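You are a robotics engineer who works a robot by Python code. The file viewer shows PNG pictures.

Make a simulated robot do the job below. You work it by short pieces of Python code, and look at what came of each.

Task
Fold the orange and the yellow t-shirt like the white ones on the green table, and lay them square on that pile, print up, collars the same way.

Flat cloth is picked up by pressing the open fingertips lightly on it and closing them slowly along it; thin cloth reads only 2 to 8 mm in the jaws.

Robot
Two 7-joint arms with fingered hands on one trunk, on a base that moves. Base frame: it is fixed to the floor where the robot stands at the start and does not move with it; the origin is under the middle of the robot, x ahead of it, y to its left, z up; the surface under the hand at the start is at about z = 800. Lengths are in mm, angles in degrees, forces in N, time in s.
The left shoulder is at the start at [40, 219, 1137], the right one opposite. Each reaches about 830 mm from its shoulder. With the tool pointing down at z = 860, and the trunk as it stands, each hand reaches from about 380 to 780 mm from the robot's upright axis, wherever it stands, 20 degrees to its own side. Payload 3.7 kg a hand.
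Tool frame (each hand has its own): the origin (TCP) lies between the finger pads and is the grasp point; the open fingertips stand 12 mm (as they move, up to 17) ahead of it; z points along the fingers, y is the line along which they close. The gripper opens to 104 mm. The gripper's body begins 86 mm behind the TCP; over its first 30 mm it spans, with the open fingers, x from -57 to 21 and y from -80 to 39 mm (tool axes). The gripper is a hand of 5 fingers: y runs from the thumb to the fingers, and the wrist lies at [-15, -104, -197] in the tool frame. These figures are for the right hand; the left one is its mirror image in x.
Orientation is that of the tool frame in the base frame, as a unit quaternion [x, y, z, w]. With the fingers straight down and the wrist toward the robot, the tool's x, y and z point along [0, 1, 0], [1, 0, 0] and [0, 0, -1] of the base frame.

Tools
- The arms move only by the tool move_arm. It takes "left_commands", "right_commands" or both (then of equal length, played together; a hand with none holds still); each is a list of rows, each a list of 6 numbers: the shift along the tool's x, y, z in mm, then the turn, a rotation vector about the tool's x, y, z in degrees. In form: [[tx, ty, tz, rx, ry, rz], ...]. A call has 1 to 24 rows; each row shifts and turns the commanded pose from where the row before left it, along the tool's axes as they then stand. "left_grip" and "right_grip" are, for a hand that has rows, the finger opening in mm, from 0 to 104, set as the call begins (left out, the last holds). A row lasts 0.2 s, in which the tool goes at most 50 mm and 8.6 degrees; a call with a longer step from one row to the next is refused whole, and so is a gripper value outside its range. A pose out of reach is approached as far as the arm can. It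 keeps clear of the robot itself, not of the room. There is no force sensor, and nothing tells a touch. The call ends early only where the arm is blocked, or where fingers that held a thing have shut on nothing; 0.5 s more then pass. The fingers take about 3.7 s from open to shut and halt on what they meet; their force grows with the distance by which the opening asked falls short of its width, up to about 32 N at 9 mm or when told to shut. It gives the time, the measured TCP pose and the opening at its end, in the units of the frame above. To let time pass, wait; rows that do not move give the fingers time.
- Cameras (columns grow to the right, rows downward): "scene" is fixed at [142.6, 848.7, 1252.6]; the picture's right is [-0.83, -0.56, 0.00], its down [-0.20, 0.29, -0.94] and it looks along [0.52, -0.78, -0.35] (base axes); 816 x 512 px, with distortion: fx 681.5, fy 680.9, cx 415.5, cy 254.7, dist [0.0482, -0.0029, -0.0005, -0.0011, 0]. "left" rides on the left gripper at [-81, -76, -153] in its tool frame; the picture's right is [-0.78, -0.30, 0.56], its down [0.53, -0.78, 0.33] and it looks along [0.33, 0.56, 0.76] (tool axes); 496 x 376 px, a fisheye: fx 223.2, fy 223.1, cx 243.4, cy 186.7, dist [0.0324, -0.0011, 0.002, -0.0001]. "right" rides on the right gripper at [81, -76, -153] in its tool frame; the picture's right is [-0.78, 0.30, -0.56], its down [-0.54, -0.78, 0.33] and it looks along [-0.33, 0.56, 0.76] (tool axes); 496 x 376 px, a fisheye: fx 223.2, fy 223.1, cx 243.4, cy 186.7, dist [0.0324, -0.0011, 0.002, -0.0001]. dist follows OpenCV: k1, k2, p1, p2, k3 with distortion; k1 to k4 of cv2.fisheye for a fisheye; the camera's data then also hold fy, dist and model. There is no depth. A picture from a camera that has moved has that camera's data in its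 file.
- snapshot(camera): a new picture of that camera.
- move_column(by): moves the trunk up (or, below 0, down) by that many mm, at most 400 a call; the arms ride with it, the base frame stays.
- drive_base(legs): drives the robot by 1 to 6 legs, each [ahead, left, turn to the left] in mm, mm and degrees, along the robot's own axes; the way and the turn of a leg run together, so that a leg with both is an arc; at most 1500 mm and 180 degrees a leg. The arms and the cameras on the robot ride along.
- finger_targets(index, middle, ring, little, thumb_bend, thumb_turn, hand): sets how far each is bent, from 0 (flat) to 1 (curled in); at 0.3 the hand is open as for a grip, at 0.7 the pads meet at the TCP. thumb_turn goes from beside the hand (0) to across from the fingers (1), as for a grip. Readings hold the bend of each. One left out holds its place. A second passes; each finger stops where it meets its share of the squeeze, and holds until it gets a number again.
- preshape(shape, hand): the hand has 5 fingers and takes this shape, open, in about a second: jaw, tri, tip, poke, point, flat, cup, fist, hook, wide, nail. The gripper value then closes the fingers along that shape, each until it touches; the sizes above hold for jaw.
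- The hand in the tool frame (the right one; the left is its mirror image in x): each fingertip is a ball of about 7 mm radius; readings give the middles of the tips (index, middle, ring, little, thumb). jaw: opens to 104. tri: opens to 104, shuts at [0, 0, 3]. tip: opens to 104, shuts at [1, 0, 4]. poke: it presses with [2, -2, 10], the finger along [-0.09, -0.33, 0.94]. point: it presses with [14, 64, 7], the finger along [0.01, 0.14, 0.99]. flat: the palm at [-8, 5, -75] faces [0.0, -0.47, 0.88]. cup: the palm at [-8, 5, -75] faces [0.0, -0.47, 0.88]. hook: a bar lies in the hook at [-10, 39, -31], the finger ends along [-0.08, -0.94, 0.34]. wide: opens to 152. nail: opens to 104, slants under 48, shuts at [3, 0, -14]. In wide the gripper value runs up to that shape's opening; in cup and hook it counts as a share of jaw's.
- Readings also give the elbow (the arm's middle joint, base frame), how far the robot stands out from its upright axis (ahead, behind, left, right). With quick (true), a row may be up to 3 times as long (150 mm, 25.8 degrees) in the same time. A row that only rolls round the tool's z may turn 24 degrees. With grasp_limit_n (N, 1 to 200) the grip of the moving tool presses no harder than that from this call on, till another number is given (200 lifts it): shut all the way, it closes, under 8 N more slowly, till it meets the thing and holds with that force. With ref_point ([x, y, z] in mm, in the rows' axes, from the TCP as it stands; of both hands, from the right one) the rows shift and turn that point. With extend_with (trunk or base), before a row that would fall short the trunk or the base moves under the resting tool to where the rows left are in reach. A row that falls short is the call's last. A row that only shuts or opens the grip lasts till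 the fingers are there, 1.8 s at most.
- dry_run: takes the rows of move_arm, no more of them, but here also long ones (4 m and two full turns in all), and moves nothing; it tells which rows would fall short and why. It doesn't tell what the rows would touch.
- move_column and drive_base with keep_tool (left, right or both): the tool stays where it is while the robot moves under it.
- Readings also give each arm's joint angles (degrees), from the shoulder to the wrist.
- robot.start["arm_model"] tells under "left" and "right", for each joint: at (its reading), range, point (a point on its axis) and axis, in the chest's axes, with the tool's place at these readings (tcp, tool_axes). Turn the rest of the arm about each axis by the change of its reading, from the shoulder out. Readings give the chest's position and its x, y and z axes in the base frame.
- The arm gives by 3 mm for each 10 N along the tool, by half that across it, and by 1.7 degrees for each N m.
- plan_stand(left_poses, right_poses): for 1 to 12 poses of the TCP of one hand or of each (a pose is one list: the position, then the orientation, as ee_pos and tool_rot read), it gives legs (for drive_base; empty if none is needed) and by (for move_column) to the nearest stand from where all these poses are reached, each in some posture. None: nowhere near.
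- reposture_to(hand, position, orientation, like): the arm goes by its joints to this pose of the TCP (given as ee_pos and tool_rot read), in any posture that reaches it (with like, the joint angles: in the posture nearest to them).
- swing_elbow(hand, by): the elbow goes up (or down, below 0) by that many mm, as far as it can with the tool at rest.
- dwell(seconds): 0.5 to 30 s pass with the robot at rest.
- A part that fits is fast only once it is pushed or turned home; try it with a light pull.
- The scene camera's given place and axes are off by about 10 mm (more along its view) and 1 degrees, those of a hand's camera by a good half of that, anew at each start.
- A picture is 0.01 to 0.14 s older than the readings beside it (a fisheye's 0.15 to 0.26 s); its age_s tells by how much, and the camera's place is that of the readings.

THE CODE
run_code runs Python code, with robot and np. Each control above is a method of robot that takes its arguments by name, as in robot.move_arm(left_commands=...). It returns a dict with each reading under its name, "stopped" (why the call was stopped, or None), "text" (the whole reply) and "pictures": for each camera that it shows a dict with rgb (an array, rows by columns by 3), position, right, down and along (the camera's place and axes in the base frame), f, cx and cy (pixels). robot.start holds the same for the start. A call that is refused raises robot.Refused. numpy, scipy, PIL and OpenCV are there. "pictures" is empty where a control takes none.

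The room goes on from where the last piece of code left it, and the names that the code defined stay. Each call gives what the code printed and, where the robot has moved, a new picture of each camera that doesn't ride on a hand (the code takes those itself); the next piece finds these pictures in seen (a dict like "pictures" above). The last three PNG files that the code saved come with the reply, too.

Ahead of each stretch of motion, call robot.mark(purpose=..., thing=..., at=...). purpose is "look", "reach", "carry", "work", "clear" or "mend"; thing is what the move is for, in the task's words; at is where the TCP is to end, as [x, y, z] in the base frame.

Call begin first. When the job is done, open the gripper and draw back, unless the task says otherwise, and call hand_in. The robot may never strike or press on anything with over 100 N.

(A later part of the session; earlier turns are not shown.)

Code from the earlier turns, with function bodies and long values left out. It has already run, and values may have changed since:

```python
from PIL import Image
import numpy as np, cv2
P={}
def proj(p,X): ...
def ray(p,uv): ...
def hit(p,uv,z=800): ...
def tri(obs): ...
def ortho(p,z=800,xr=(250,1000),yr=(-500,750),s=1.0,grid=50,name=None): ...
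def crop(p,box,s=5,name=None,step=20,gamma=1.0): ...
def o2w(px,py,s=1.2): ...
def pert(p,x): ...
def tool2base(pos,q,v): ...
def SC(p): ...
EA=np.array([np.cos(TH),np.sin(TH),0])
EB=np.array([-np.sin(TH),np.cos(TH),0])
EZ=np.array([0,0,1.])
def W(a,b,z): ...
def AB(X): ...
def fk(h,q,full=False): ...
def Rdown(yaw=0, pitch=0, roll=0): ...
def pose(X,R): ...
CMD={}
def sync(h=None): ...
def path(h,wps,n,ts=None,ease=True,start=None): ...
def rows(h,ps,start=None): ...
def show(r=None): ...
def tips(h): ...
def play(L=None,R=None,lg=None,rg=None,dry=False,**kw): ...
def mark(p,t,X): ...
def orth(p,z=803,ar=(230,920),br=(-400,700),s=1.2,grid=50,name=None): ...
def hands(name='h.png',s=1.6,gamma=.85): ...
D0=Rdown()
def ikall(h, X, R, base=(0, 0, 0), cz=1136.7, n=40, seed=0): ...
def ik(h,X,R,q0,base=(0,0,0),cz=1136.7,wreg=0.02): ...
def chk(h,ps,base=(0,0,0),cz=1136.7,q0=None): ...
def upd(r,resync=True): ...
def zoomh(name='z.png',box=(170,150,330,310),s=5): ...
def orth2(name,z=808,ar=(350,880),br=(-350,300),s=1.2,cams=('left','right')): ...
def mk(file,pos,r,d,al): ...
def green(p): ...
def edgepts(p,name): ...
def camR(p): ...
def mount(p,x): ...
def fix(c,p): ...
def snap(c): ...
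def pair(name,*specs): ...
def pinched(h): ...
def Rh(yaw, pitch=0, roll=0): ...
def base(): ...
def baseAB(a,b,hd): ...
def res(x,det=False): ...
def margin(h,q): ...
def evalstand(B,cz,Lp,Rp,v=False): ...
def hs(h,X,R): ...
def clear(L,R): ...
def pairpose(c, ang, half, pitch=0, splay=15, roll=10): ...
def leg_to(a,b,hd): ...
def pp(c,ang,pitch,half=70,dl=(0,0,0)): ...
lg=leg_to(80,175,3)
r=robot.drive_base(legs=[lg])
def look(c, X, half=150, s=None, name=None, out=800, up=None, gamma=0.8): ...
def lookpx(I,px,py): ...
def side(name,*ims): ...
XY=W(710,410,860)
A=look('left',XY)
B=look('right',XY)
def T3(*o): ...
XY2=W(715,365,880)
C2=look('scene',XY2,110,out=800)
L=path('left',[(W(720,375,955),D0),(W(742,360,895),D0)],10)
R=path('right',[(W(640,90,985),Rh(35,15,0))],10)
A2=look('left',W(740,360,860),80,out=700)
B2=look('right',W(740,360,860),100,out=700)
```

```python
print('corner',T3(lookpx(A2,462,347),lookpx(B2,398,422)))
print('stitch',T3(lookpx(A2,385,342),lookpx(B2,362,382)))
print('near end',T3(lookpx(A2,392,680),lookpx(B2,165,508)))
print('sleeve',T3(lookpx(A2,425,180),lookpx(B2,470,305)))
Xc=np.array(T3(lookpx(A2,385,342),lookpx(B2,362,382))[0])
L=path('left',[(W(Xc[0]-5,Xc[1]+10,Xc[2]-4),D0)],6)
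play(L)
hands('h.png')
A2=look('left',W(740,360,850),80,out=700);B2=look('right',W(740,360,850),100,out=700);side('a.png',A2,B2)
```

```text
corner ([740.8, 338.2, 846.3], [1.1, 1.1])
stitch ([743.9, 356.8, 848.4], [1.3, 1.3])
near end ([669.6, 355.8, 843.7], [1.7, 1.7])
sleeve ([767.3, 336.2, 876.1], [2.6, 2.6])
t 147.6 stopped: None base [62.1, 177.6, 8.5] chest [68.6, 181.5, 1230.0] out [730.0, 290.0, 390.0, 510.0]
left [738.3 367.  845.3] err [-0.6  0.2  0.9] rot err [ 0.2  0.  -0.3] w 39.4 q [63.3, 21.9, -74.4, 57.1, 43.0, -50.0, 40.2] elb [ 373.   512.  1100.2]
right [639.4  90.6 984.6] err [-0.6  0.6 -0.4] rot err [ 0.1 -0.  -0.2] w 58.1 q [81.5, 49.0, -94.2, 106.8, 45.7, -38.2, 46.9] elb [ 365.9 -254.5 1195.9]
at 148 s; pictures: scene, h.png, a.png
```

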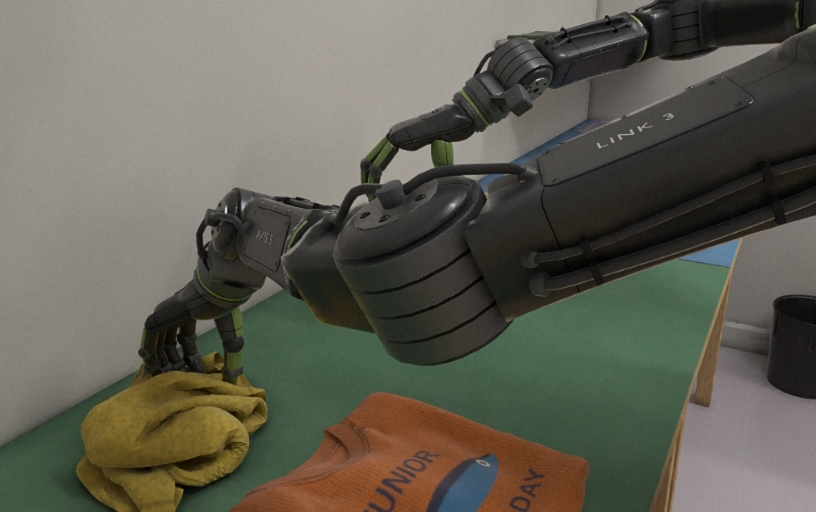

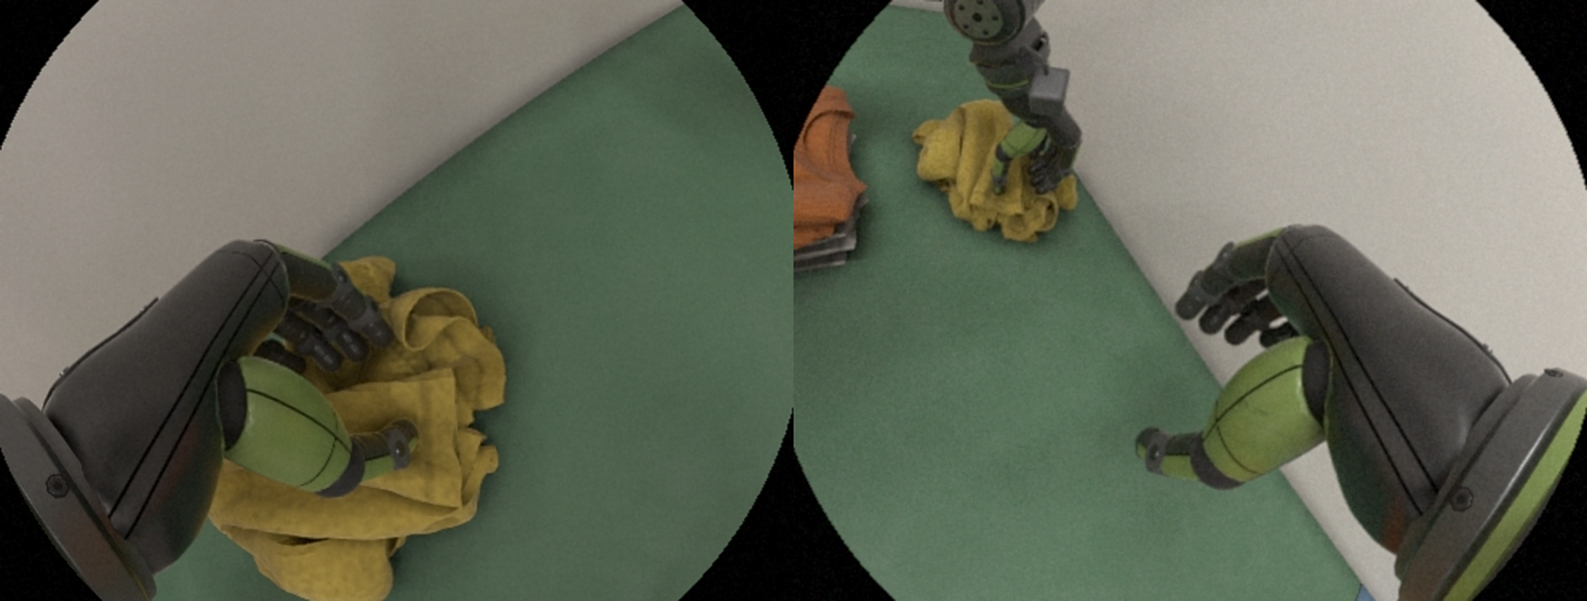

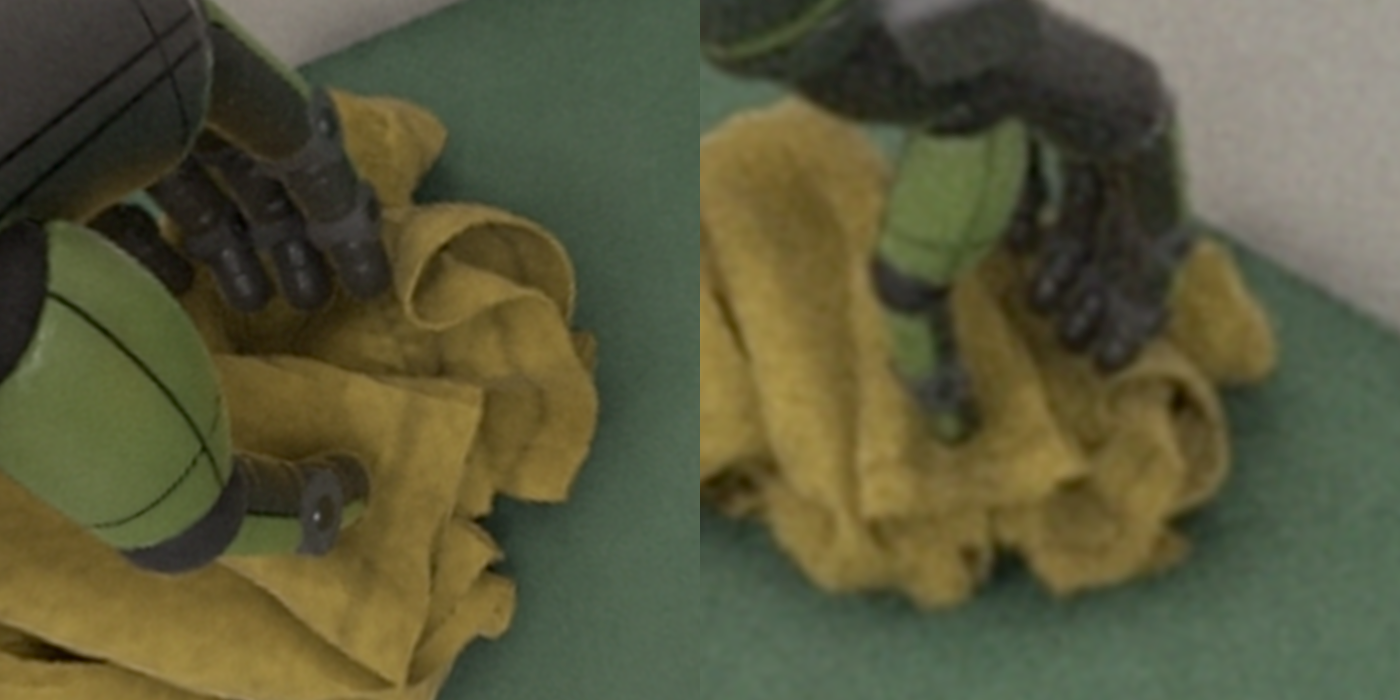

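```python
print('corner',T3(lookpx(A2,483,398),lookpx(B2,388,470)))
print('stitch',T3(lookpx(A2,410,385),lookpx(B2,350,420)))
tips('left')
def sweep(pa,pb,ar,br,zr,step=1.5,win=9):
    As=np.arange(ar[1],ar[0],-step);Bs=np.arange(br[1],br[0],-step);Bb,Aa=np.meshgrid(Bs,As);best=[];zs=np.arange(*zr,1.5)
    def g(p): 
        f=p['rgb'].astype('f4').mean(2);return f
    ga,gb=g(pa),g(pb)
    for z in zs:
        X=Aa[...,None]*EA+Bb[...,None]*EB+z*EZ
        ua=proj(pa,X)[0].astype('f4');ub=proj(pb,X)[0].astype('f4')
        a=cv2.remap(ga,ua[...,0],ua[...,1],cv2.INTER_LINEAR);b=cv2.remap(gb,ub[...,0],ub[...,1],cv2.INTER_LINEAR)
        bl=lambda x:cv2.GaussianBlur(x,(0,0),win/2)
        ma,mb=bl(a),bl(b);best.append((bl(a*b)-ma*mb)/np.sqrt((bl(a*a)-ma**2+2)*(bl(b*b)-mb**2+2)))
    best=np.array(best);return As,Bs,zs[best.argmax(0)],best.max(0)
As,Bs,Z,C=sweep(P['left'],P['right'],(690,790),(320,400),(800,880))
print('b:',Bs[::6].round(0))
for i in range(0,len(As),5): print(round(As[i]),[int(Z[i,j]) if C[i,j]>.6 else 0 for j in range(0,len(Bs),6)])
```

```text
corner ([734.1, 337.8, 822.2], [1.0, 1.0])
stitch ([737.0, 355.1, 828.6], [0.7, 0.7])
left tool [[-5.7, 24.7, 4.3], [11.2, 26.3, 4.0], [26.8, 27.1, 0.1], [43.4, 29.5, -12.2], [-0.4, -27.4, 2.9]] bend [0.56, 0.56, 0.55, 0.55, 0.54, 1.0]
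   ab [[763.0, 361.2, 841.0], [764.7, 378.1, 841.3], [765.6, 393.7, 845.3], [768.1, 410.2, 857.6], [710.9, 366.8, 842.4]]
b: [400. 391. 382. 373. 364. 355. 346. 337. 328.]
790 [840, 0, 831, 861, 860, 861, 866, 825, 827]
782 [0, 0, 831, 837, 861, 861, 864, 803, 0]
775 [801, 830, 830, 831, 833, 836, 866, 809, 0]
768 [806, 809, 830, 831, 833, 834, 836, 819, 816]
760 [825, 828, 830, 831, 833, 834, 833, 825, 821]
752 [843, 833, 834, 834, 836, 836, 818, 818, 816]
745 [848, 843, 837, 837, 840, 822, 819, 819, 812]
738 [821, 821, 840, 837, 840, 827, 821, 819, 813]
730 [0, 824, 828, 830, 833, 830, 821, 819, 818]
722 [0, 0, 0, 833, 833, 821, 819, 800, 800]
715 [0, 0, 0, 819, 821, 836, 801, 800, 800]
708 [819, 836, 836, 821, 822, 836, 803, 800, 800]
700 [0, 0, 840, 840, 878, 0, 812, 0, 800]
692 [0, 0, 846, 843, 852, 879, 812, 0, 800]
at 148 s; pictures: none, as the robot has not moved
```

```python
mark('work','yellow t-shirt, pinch a hem corner and lift it out',W(640,250,1200))
Dm=Rh(0,-10)
L=path('left',[(W(736,364,838),Dm)],2)
play(L)
L=path('left',[(W(753,364,834),Dm)],7,ease=False);L+=[L[-1]]*2
play(L,lg=0,grasp_limit_n=12)
print(pinched('left'))
snap('left');snap('right')
A2=look('left',W(745,360,840),80,out=700);B2=look('right',W(745,360,840),100,out=700);side('a.png',A2,B2)
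```

```text
t 148.8 stopped: None base [62.1, 177.6, 8.5] chest [69.0, 181.0, 1229.9] out [730.0, 290.0, 350.0, 510.0]
left [735.9 363.6 838.3] err [-0.1 -0.4  0.3] rot err [0.1 0.2 0.1] w 39.4 q [66.4, 14.3, -72.6, 41.7, 54.2, -55.6, 27.5] elb [ 391.5  472.  1110.9]
right [639.6  90.3 984.5] err [-0.4  0.3 -0.5] rot err [ 0.1 -0.  -0.2] w 58.1 q [81.5, 49.0, -94.2, 106.9, 45.7, -38.2, 47.0] elb [ 365.9 -254.5 1195.9]
t 151.7 stopped: None base [62.1, 177.6, 8.5] chest [68.8, 181.2, 1229.9] out [740.0, 290.0, 310.0, 510.0]
left [753.1 364.3 834.7] err [0.1 0.3 0.7] rot err [0.1 0.1 0.1] w 0.0 q [68.1, 7.8, -70.8, 27.7, 57.0, -52.1, 19.3] elb [ 402.6  437.8 1118. ]
right [639.5  90.3 984.6] err [-0.5  0.3 -0.4] rot err [ 0.1 -0.  -0.2] w 58.1 q [81.5, 49.0, -94.2, 106.8, 45.7, -38.2, 47.0] elb [ 365.9 -254.5 1195.9]
(np.float64(13.5), np.float64(11.899999999999999))
at 152 s; pictures: scene, a.png
```

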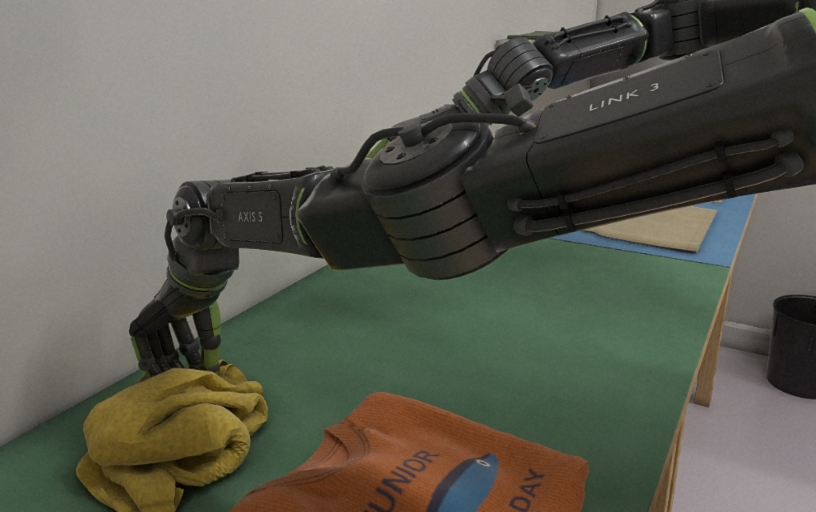

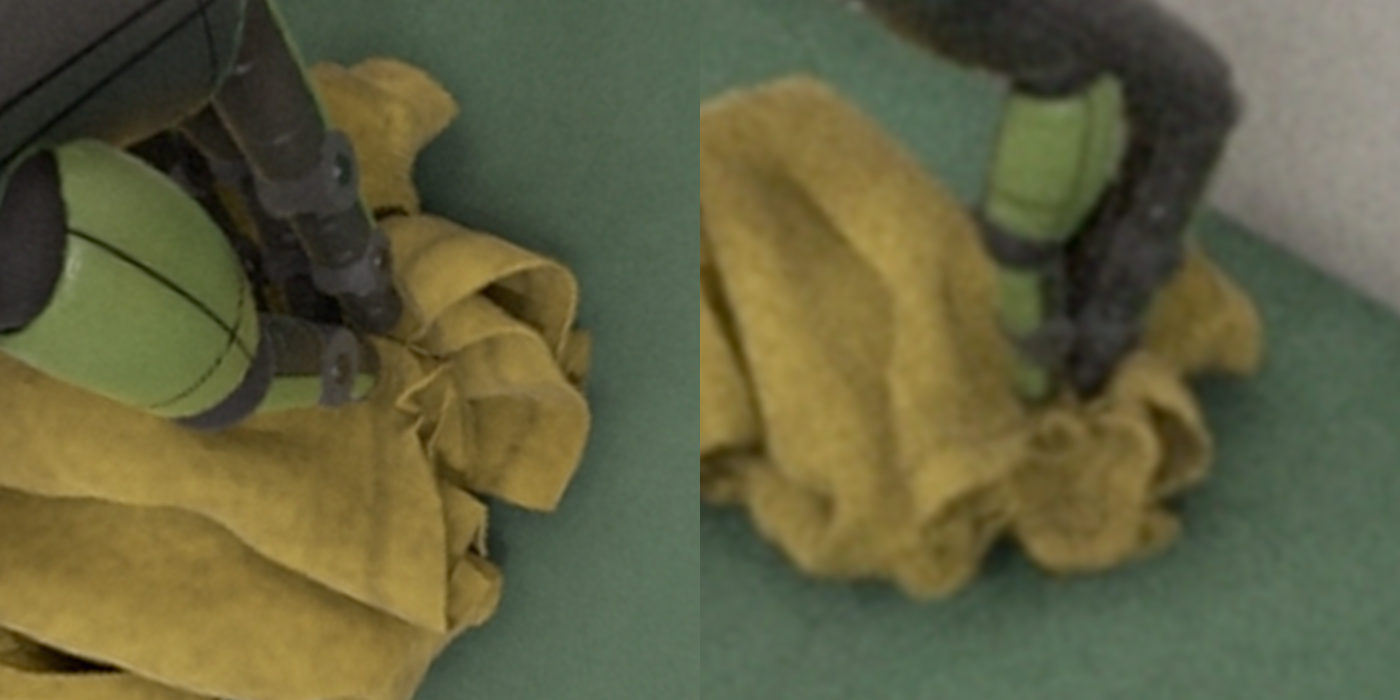

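```python
L=path('left',[(W(748,366,880),Rh(0,-4)),(W(735,370,970),Rh(0,12))],8)
play(L)
print(pinched('left'))
hands('h.png')
A2=look('left',W(735,370,930),120,out=700);B2=look('right',W(735,380,900),160,out=700);side('a.png',A2,B2)
```

```text
t 153.8 stopped: None base [62.1, 177.6, 8.5] chest [68.5, 181.8, 1229.5] out [700.0, 290.0, 450.0, 510.0]
left [733.  370.4 970.6] err [-2.   0.4  0.6] rot err [-0.  -0.  -0.2] w 0.0 q [68.6, 33.3, -72.2, 82.2, 35.0, -58.1, 51.9] elb [ 357.2  569.5 1135. ]
right [639.5  90.8 984.5] err [-0.5  0.8 -0.5] rot err [ 0.1 -0.  -0.2] w 58.1 q [81.6, 49.0, -94.2, 106.8, 45.9, -38.2, 46.9] elb [ 365.9 -254.5 1195.9]
(np.float64(13.5), np.float64(11.899999999999999))
at 155 s; pictures: scene, h.png, a.png
```

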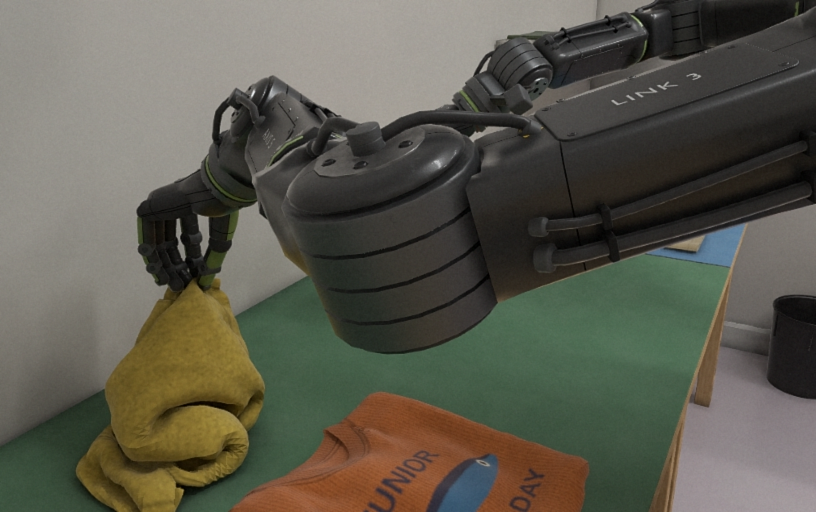

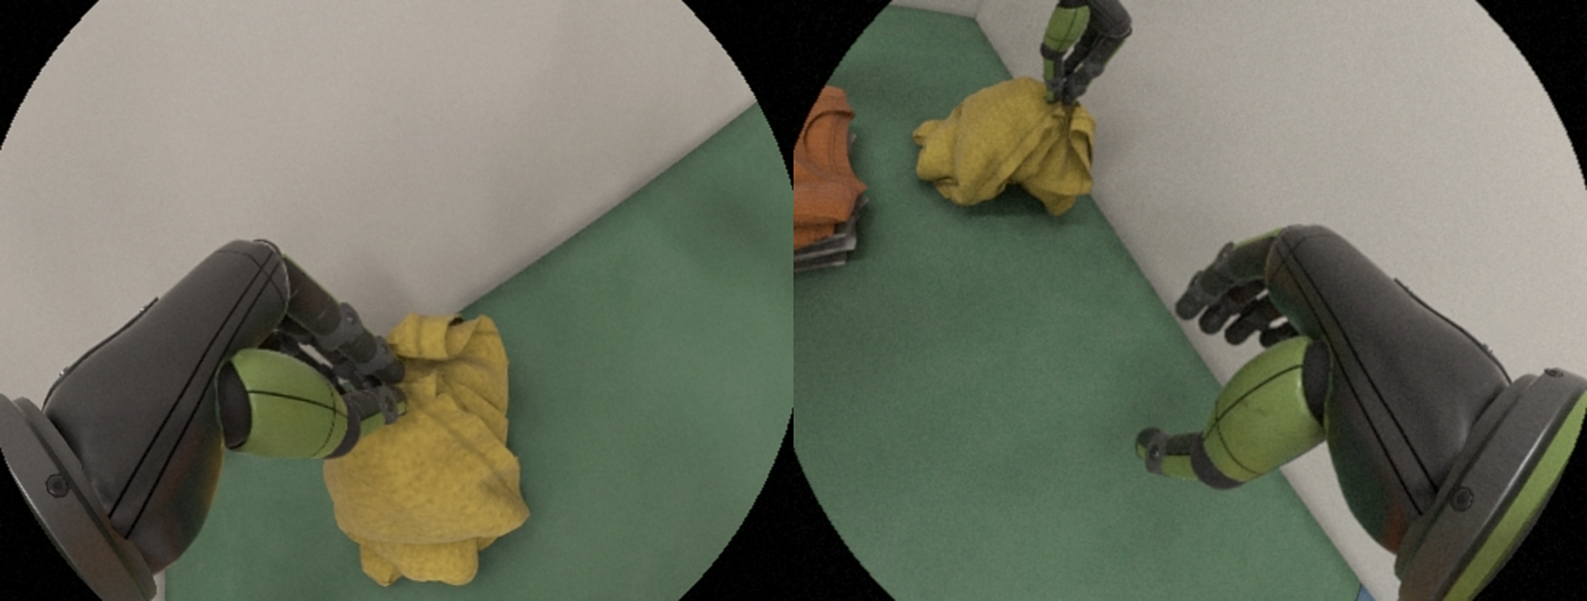

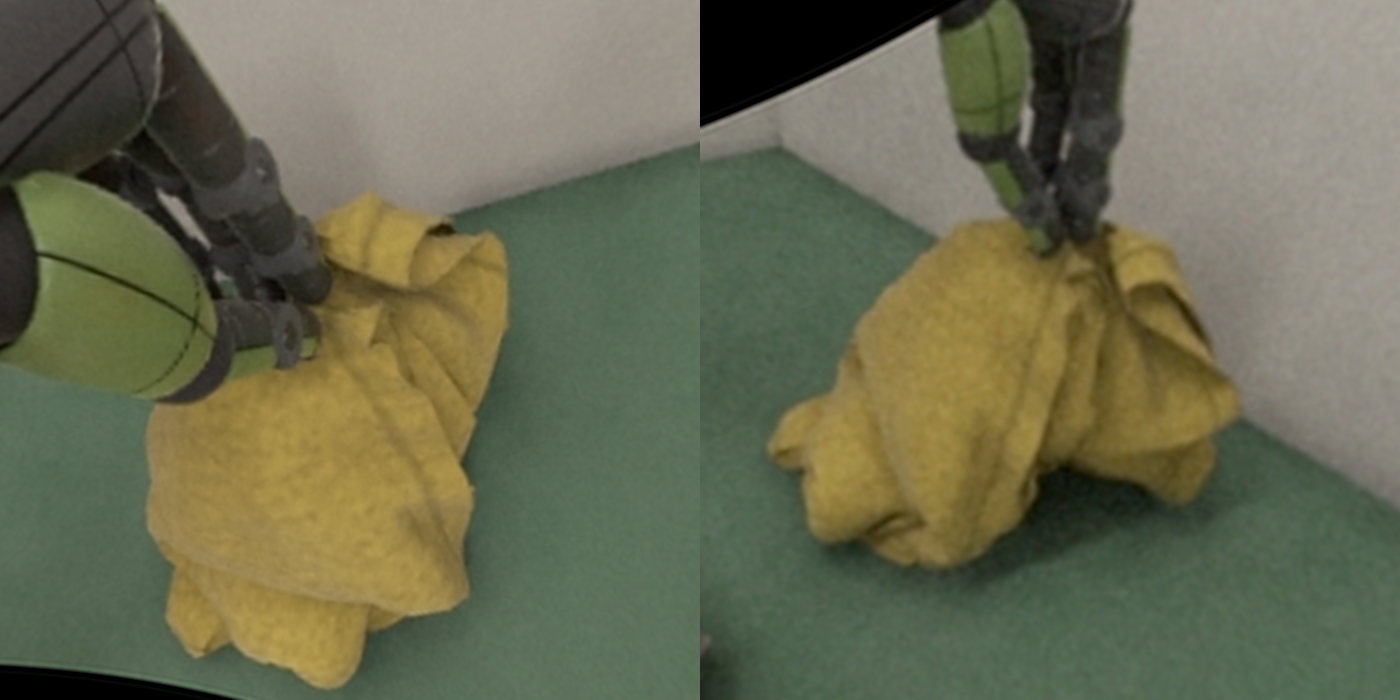

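```python
mark('carry','yellow t-shirt, to the free part of the table',W(600,60,1320))
L=path('left',[(W(738,345,1110),Rh(-5,25)),(W(715,270,1250),Rh(-12,38)),(W(650,190,1320),Rh(-20,45))],18)
R=path('right',[(W(590,-40,1000),Rh(45,28)),(W(520,-110,1020),Rh(55,40))],18)
print(clear(L,R));play(L,R,dry=True)
play(L,R)
print(pinched('left'))
hands('h.png')
```

```text
[161, 179, 200, 219, 237, 254, 272, 287, 301, 313, 323, 332, 340, 348, 354, 358, 361, 361]
left_commands 18 max step 27.3 2.5
right_commands 18 max step 15.3 2.3
every row is in reach
left fingertips at the last pose, as now bent (base frame): [[635.0, 240.0, 1320.0], [637.0, 256.0, 1319.0], [636.0, 273.0, 1320.0], [633.0, 290.0, 1330.0], [626.0, 248.0, 1311.0]]
right fingertips at the last pose, as now bent (base frame): [[537.0, -33.0, 1041.0], [552.0, -41.0, 1041.0], [565.0, -52.0, 1044.0], [575.0, -64.0, 1055.0], [513.0, -86.0, 994.0]]
t 159.5 stopped: None base [62.1, 177.6, 8.5] chest [67.2, 180.1, 1229.5] out [590.0, 290.0, 410.0, 600.0]
left [ 648.2  189.8 1320.3] err [-1.8 -0.2  0.3] rot err [-0.1  0.2 -0.1] w 0.0 q [92.5, 25.5, -62.1, 107.1, 32.9, -69.0, 57.3] elb [ 392.9  533.2 1251.8]
right [ 519.6 -109.6 1019.8] err [-0.4  0.4 -0.2] rot err [-0.2  0.3  0. ] w 58.1 q [-33.7, 77.4, 19.0, 108.3, 157.5, -36.8, -90.7] elb [ 132.1 -353.1 1167.2]
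(np.float64(13.5), np.float64(11.899999999999999))
at 161 s; pictures: scene, h.png
```

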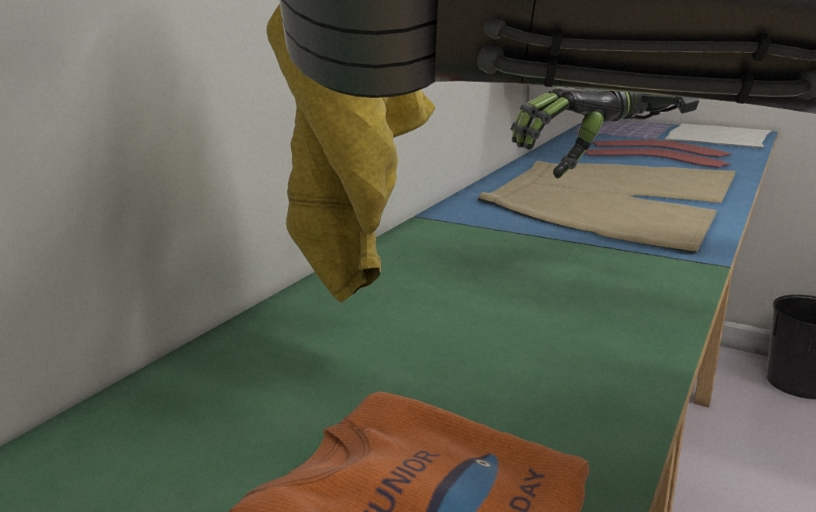

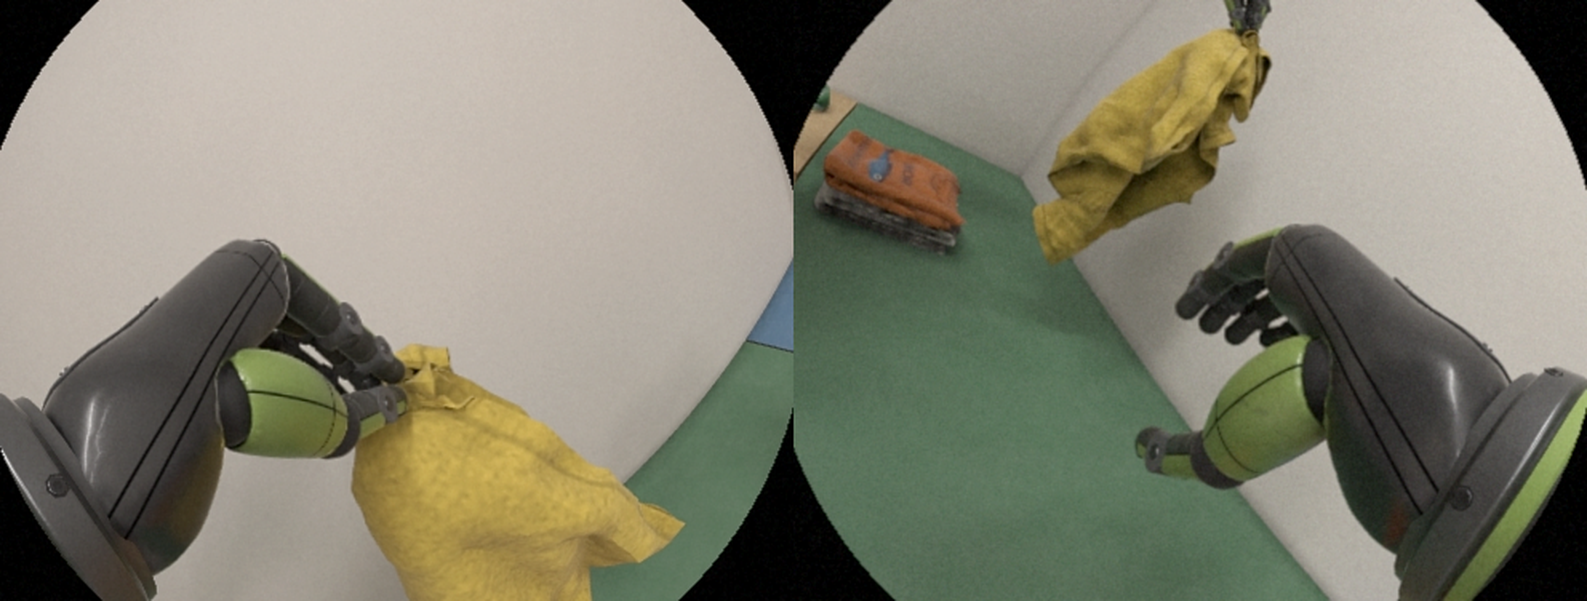

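```python
snap('scene');snap('left');snap('right')
XH=W(645,190,1100)
A=look('scene',XH,250,out=900,gamma=.7);B=look('right',XH,250,out=900,gamma=.7);side('a.png',A,B)
C=look('left',W(630,170,1200),160,out=900,gamma=1,up=EA);C.save('b.png')
```

```text
at 163 s; pictures: a.png, b.png
```

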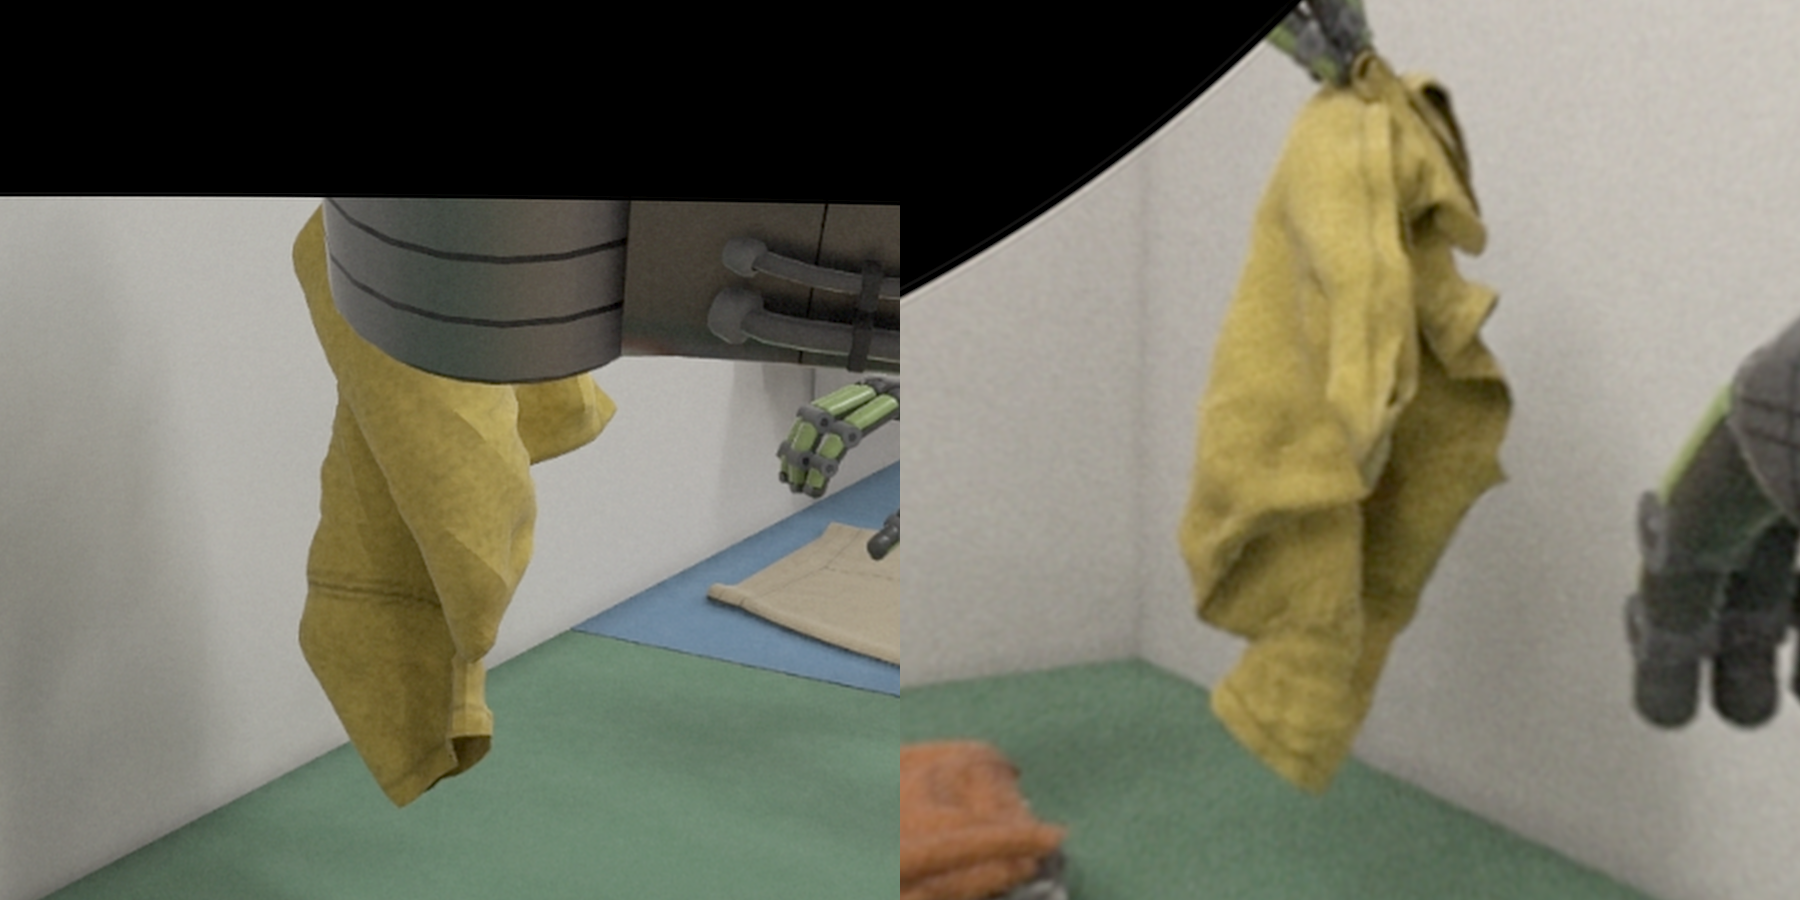

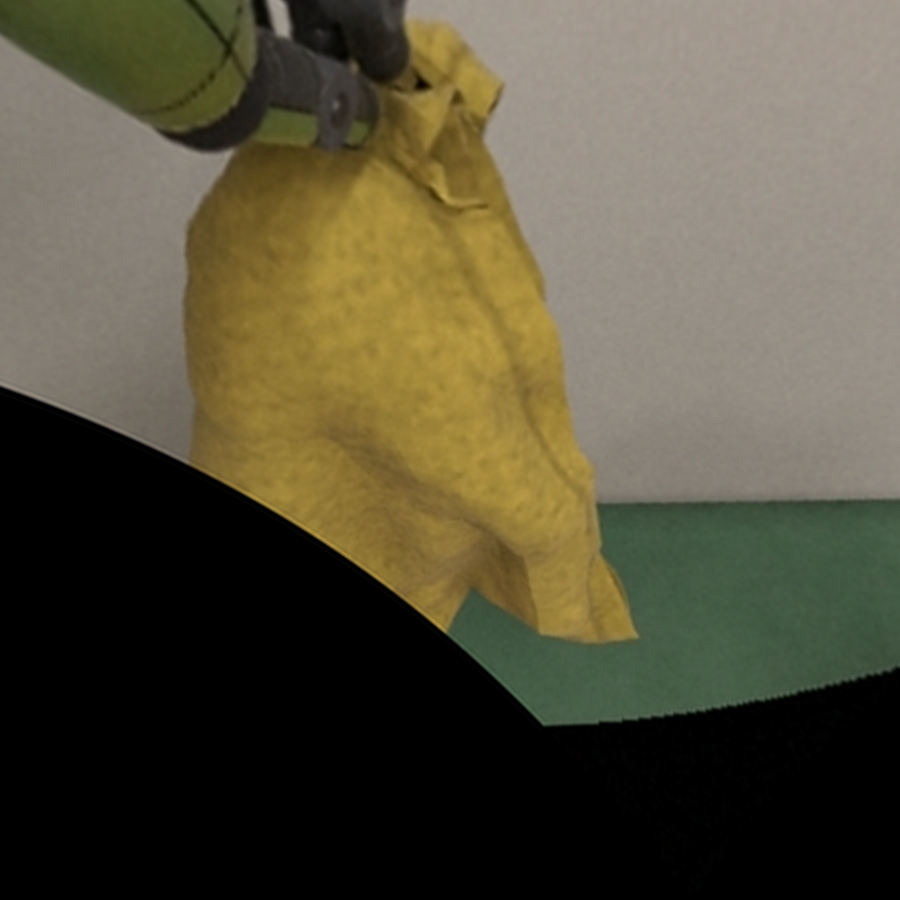

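```python
print('low tip',T3(lookpx(A,402,805),lookpx(B,415,795)))
print('sleeve other',T3(lookpx(A,490,735),lookpx(B,315,705)))
print('hem corner',T3(lookpx(A,615,405),lookpx(C,638,637)))
Xh=tri([lookpx(A,615,405),lookpx(C,638,637)])[0]
print(proj(P['right'],Xh)[0])
B2=look('right',Xh,110,out=800,gamma=.8);A2=look('scene',Xh,110,out=800,gamma=.8);side('a.png',A2,B2)
print(AB(P['right']['position']),AB(P['left']['position']))
```

```text
low tip ([649.4, 228.6, 899.3], [2.8, 2.8])
sleeve other ([586.9, 236.0, 959.3], [1.5, 1.5])
hem corner ([594.2, 94.1, 1117.4], [1.3, 1.3])
[234.11117546  91.31738008]
[ 371.8 -188.4 1088.7] [ 480.6  163.8 1376.2]
at 163 s; pictures: a.png
```

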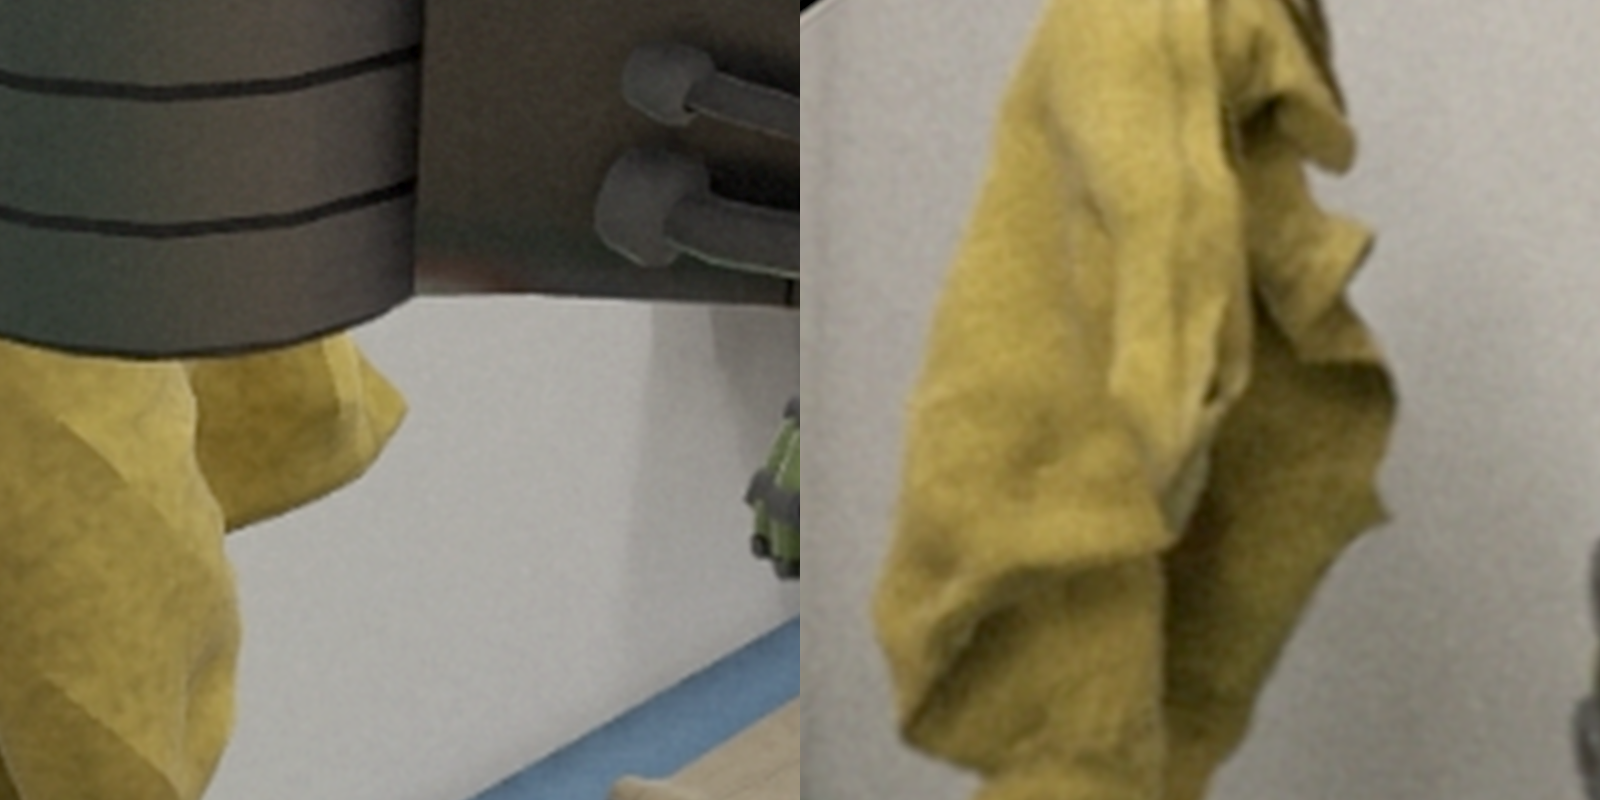

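```python
lg=leg_to(75,0,0);print(lg)
r=robot.drive_base(legs=[lg]);upd(r);print(AB(np.array(list(base()[:2])+[0])))
snap('scene');snap('left');snap('right')
XH=CMD['left'][0]-np.array([0,0,210.])
A=look('scene',XH,250,out=900,gamma=.7);B=look('right',XH,250,out=900,gamma=.7);side('a.png',A,B)
```

```text
[-7.725846833393948, -171.247881192224, -3.4000000000000004]
t 164.1 stopped: None base [74.6, 10.2, 4.6] chest [79.7, 1.0, 1229.6] out [590.0, 290.0, 400.0, 600.0]
left [ 644.9  -21.3 1320.1] err [0. 0. 0.] rot err [0. 0. 0.] w 0.0 q [92.3, 26.1, -61.9, 107.5, 33.1, -68.8, 57.2] elb [ 410.2  343.9 1250.8]
right [ 497.6 -311.1 1019. ] err [0. 0. 0.] rot err [0. 0. 0.] w 58.1 q [-33.6, 77.8, 18.8, 108.9, 157.4, -36.1, -90.4] elb [  97.4 -527.6 1168.9]
[75.2  3.5  0. ]
at 166 s; pictures: scene, a.png
```

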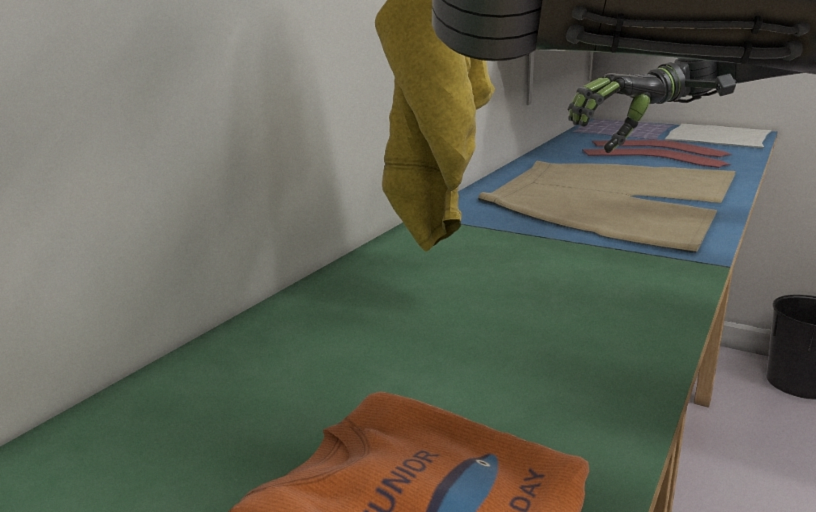

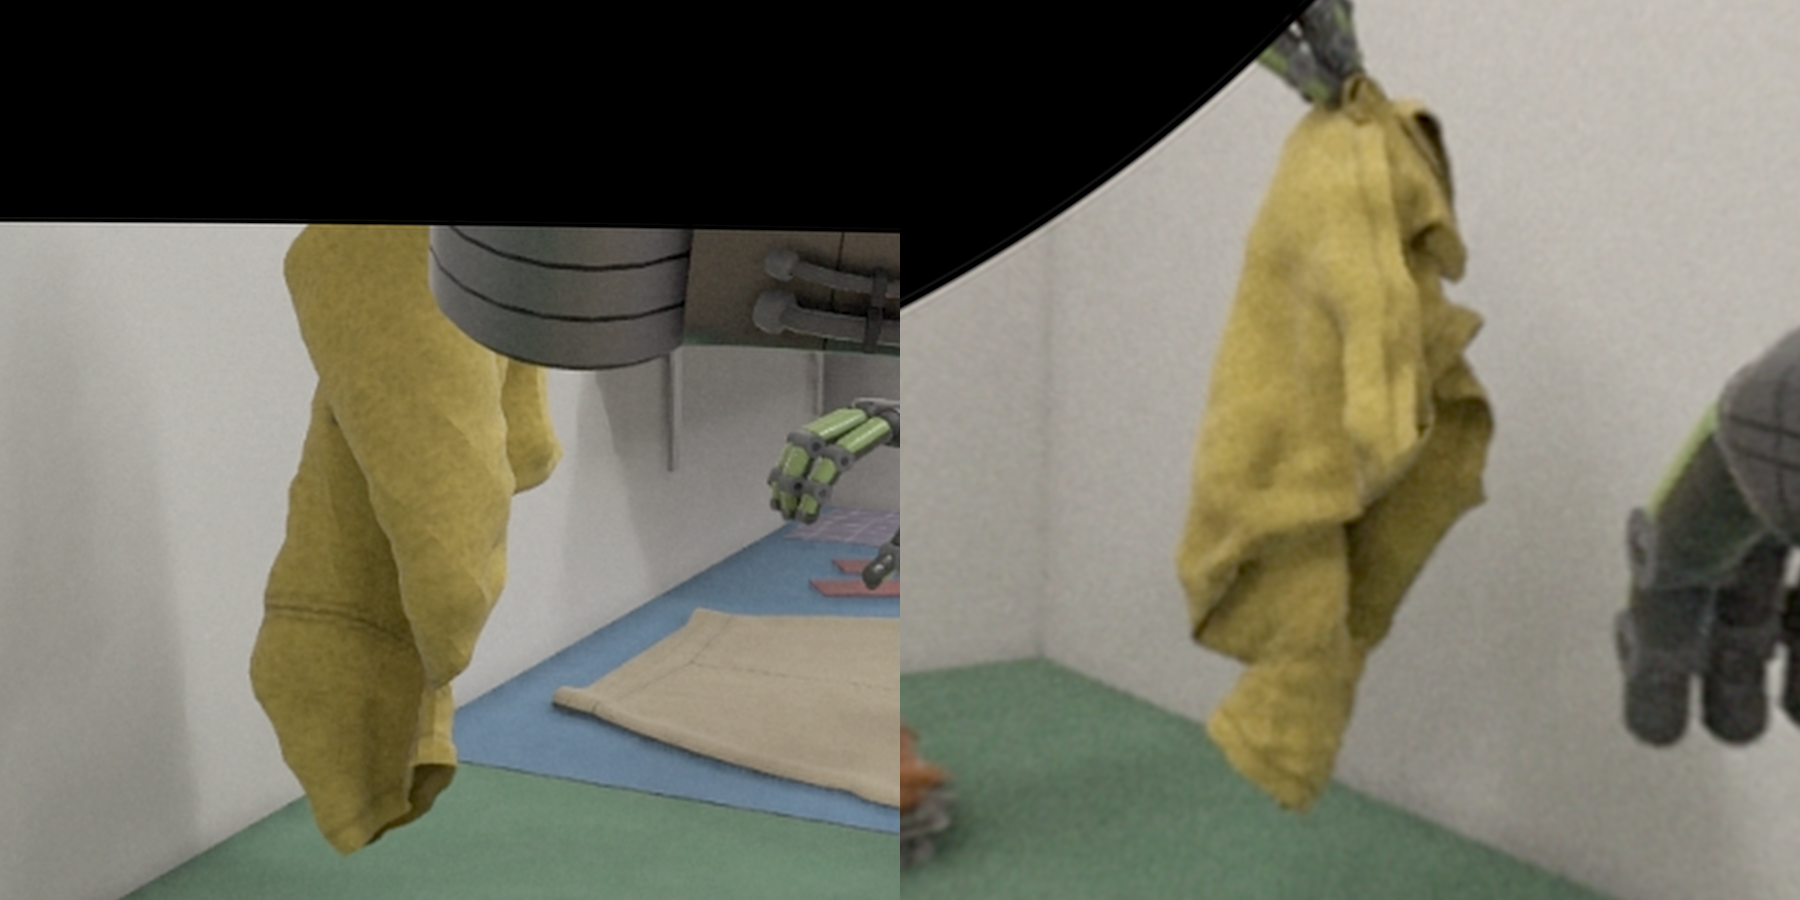

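```python
upd(robot.dwell(seconds=0.5))
R=path('right',[(W(600,-270,1075),Rh(52,40)),(W(700,-205,1135),Rh(55,42))],10)
play(None,R,dry=True);print(clear(None,R))
chk('right',R[1::4],base(),1229)
mark('reach','yellow t-shirt, upper sleeve',R[-1][0])
play(None,R)
snap('scene');snap('left');snap('right')
XH=CMD['left'][0]-np.array([0,0,170.])
B=look('right',XH,220,out=1000,gamma=.75);A=look('scene',XH,220,out=800,gamma=.7);side('a.png',A,B)
```

```text
t 169.3 stopped: None base [74.6, 10.2, 4.6] chest [79.3, 7.5, 1229.4] out [590.0, 290.0, 410.0, 600.0]
left [ 644.4  -18.1 1320.5] err [0. 0. 0.] rot err [0. 0. 0.] w 0.0 q [92.5, 25.5, -62.1, 107.1, 32.9, -69.0, 57.3] elb [ 412.1  340.7 1252.1]
right [ 497.6 -308.6 1020. ] err [0. 0. 0.] rot err [0. 0. 0.] w 58.1 q [-33.6, 77.5, 18.9, 108.3, 157.5, -36.8, -90.6] elb [  96.5 -527.8 1167.9]
right_commands 10 max step 30.3 0.8
every row is in reach
right fingertips at the last pose, as now bent (base frame): [[725.0, -113.0, 1157.0], [740.0, -121.0, 1157.0], [752.0, -132.0, 1160.0], [762.0, -145.0, 1171.0], [702.0, -165.0, 1108.0]]
[356, 341, 320, 299, 278, 259, 239, 221, 207, 200]
right [ 532.8 -297.9 1038.3] [ -1.  63.   5. 103. 127. -47. -64.] err 0.0 elbow [ 127. -500. 1086.]
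right [ 630.1 -253.9 1092.4] [ 34.  50. -14.  90. 109. -56. -50.] err 0.0 elbow [ 245. -455. 1067.]
right [ 700. -205. 1135.] [ 52.  37. -21.  75. 102. -60. -49.] err 0.0 elbow [ 327. -404. 1088.]
t 171.7 stopped: None base [74.6, 10.2, 4.6] chest [80.7, 8.7, 1229.3] out [680.0, 290.0, 410.0, 520.0]
left [ 644.5  -18.  1320.4] err [ 0.   0.1 -0.1] rot err [0. 0. 0.] w 0.0 q [92.7, 25.3, -62.1, 107.4, 32.9, -69.4, 57.4] elb [ 411.8  339.8 1253.1]
right [ 700.  -204.8 1135.7] err [-0.   0.2  0.7] rot err [-0.2  0.2  0. ] w 58.1 q [58.9, 47.6, -39.7, 77.5, 117.9, -49.2, -52.0] elb [ 315.1 -442.8 1128.1]
at 172 s; pictures: scene, a.png
```

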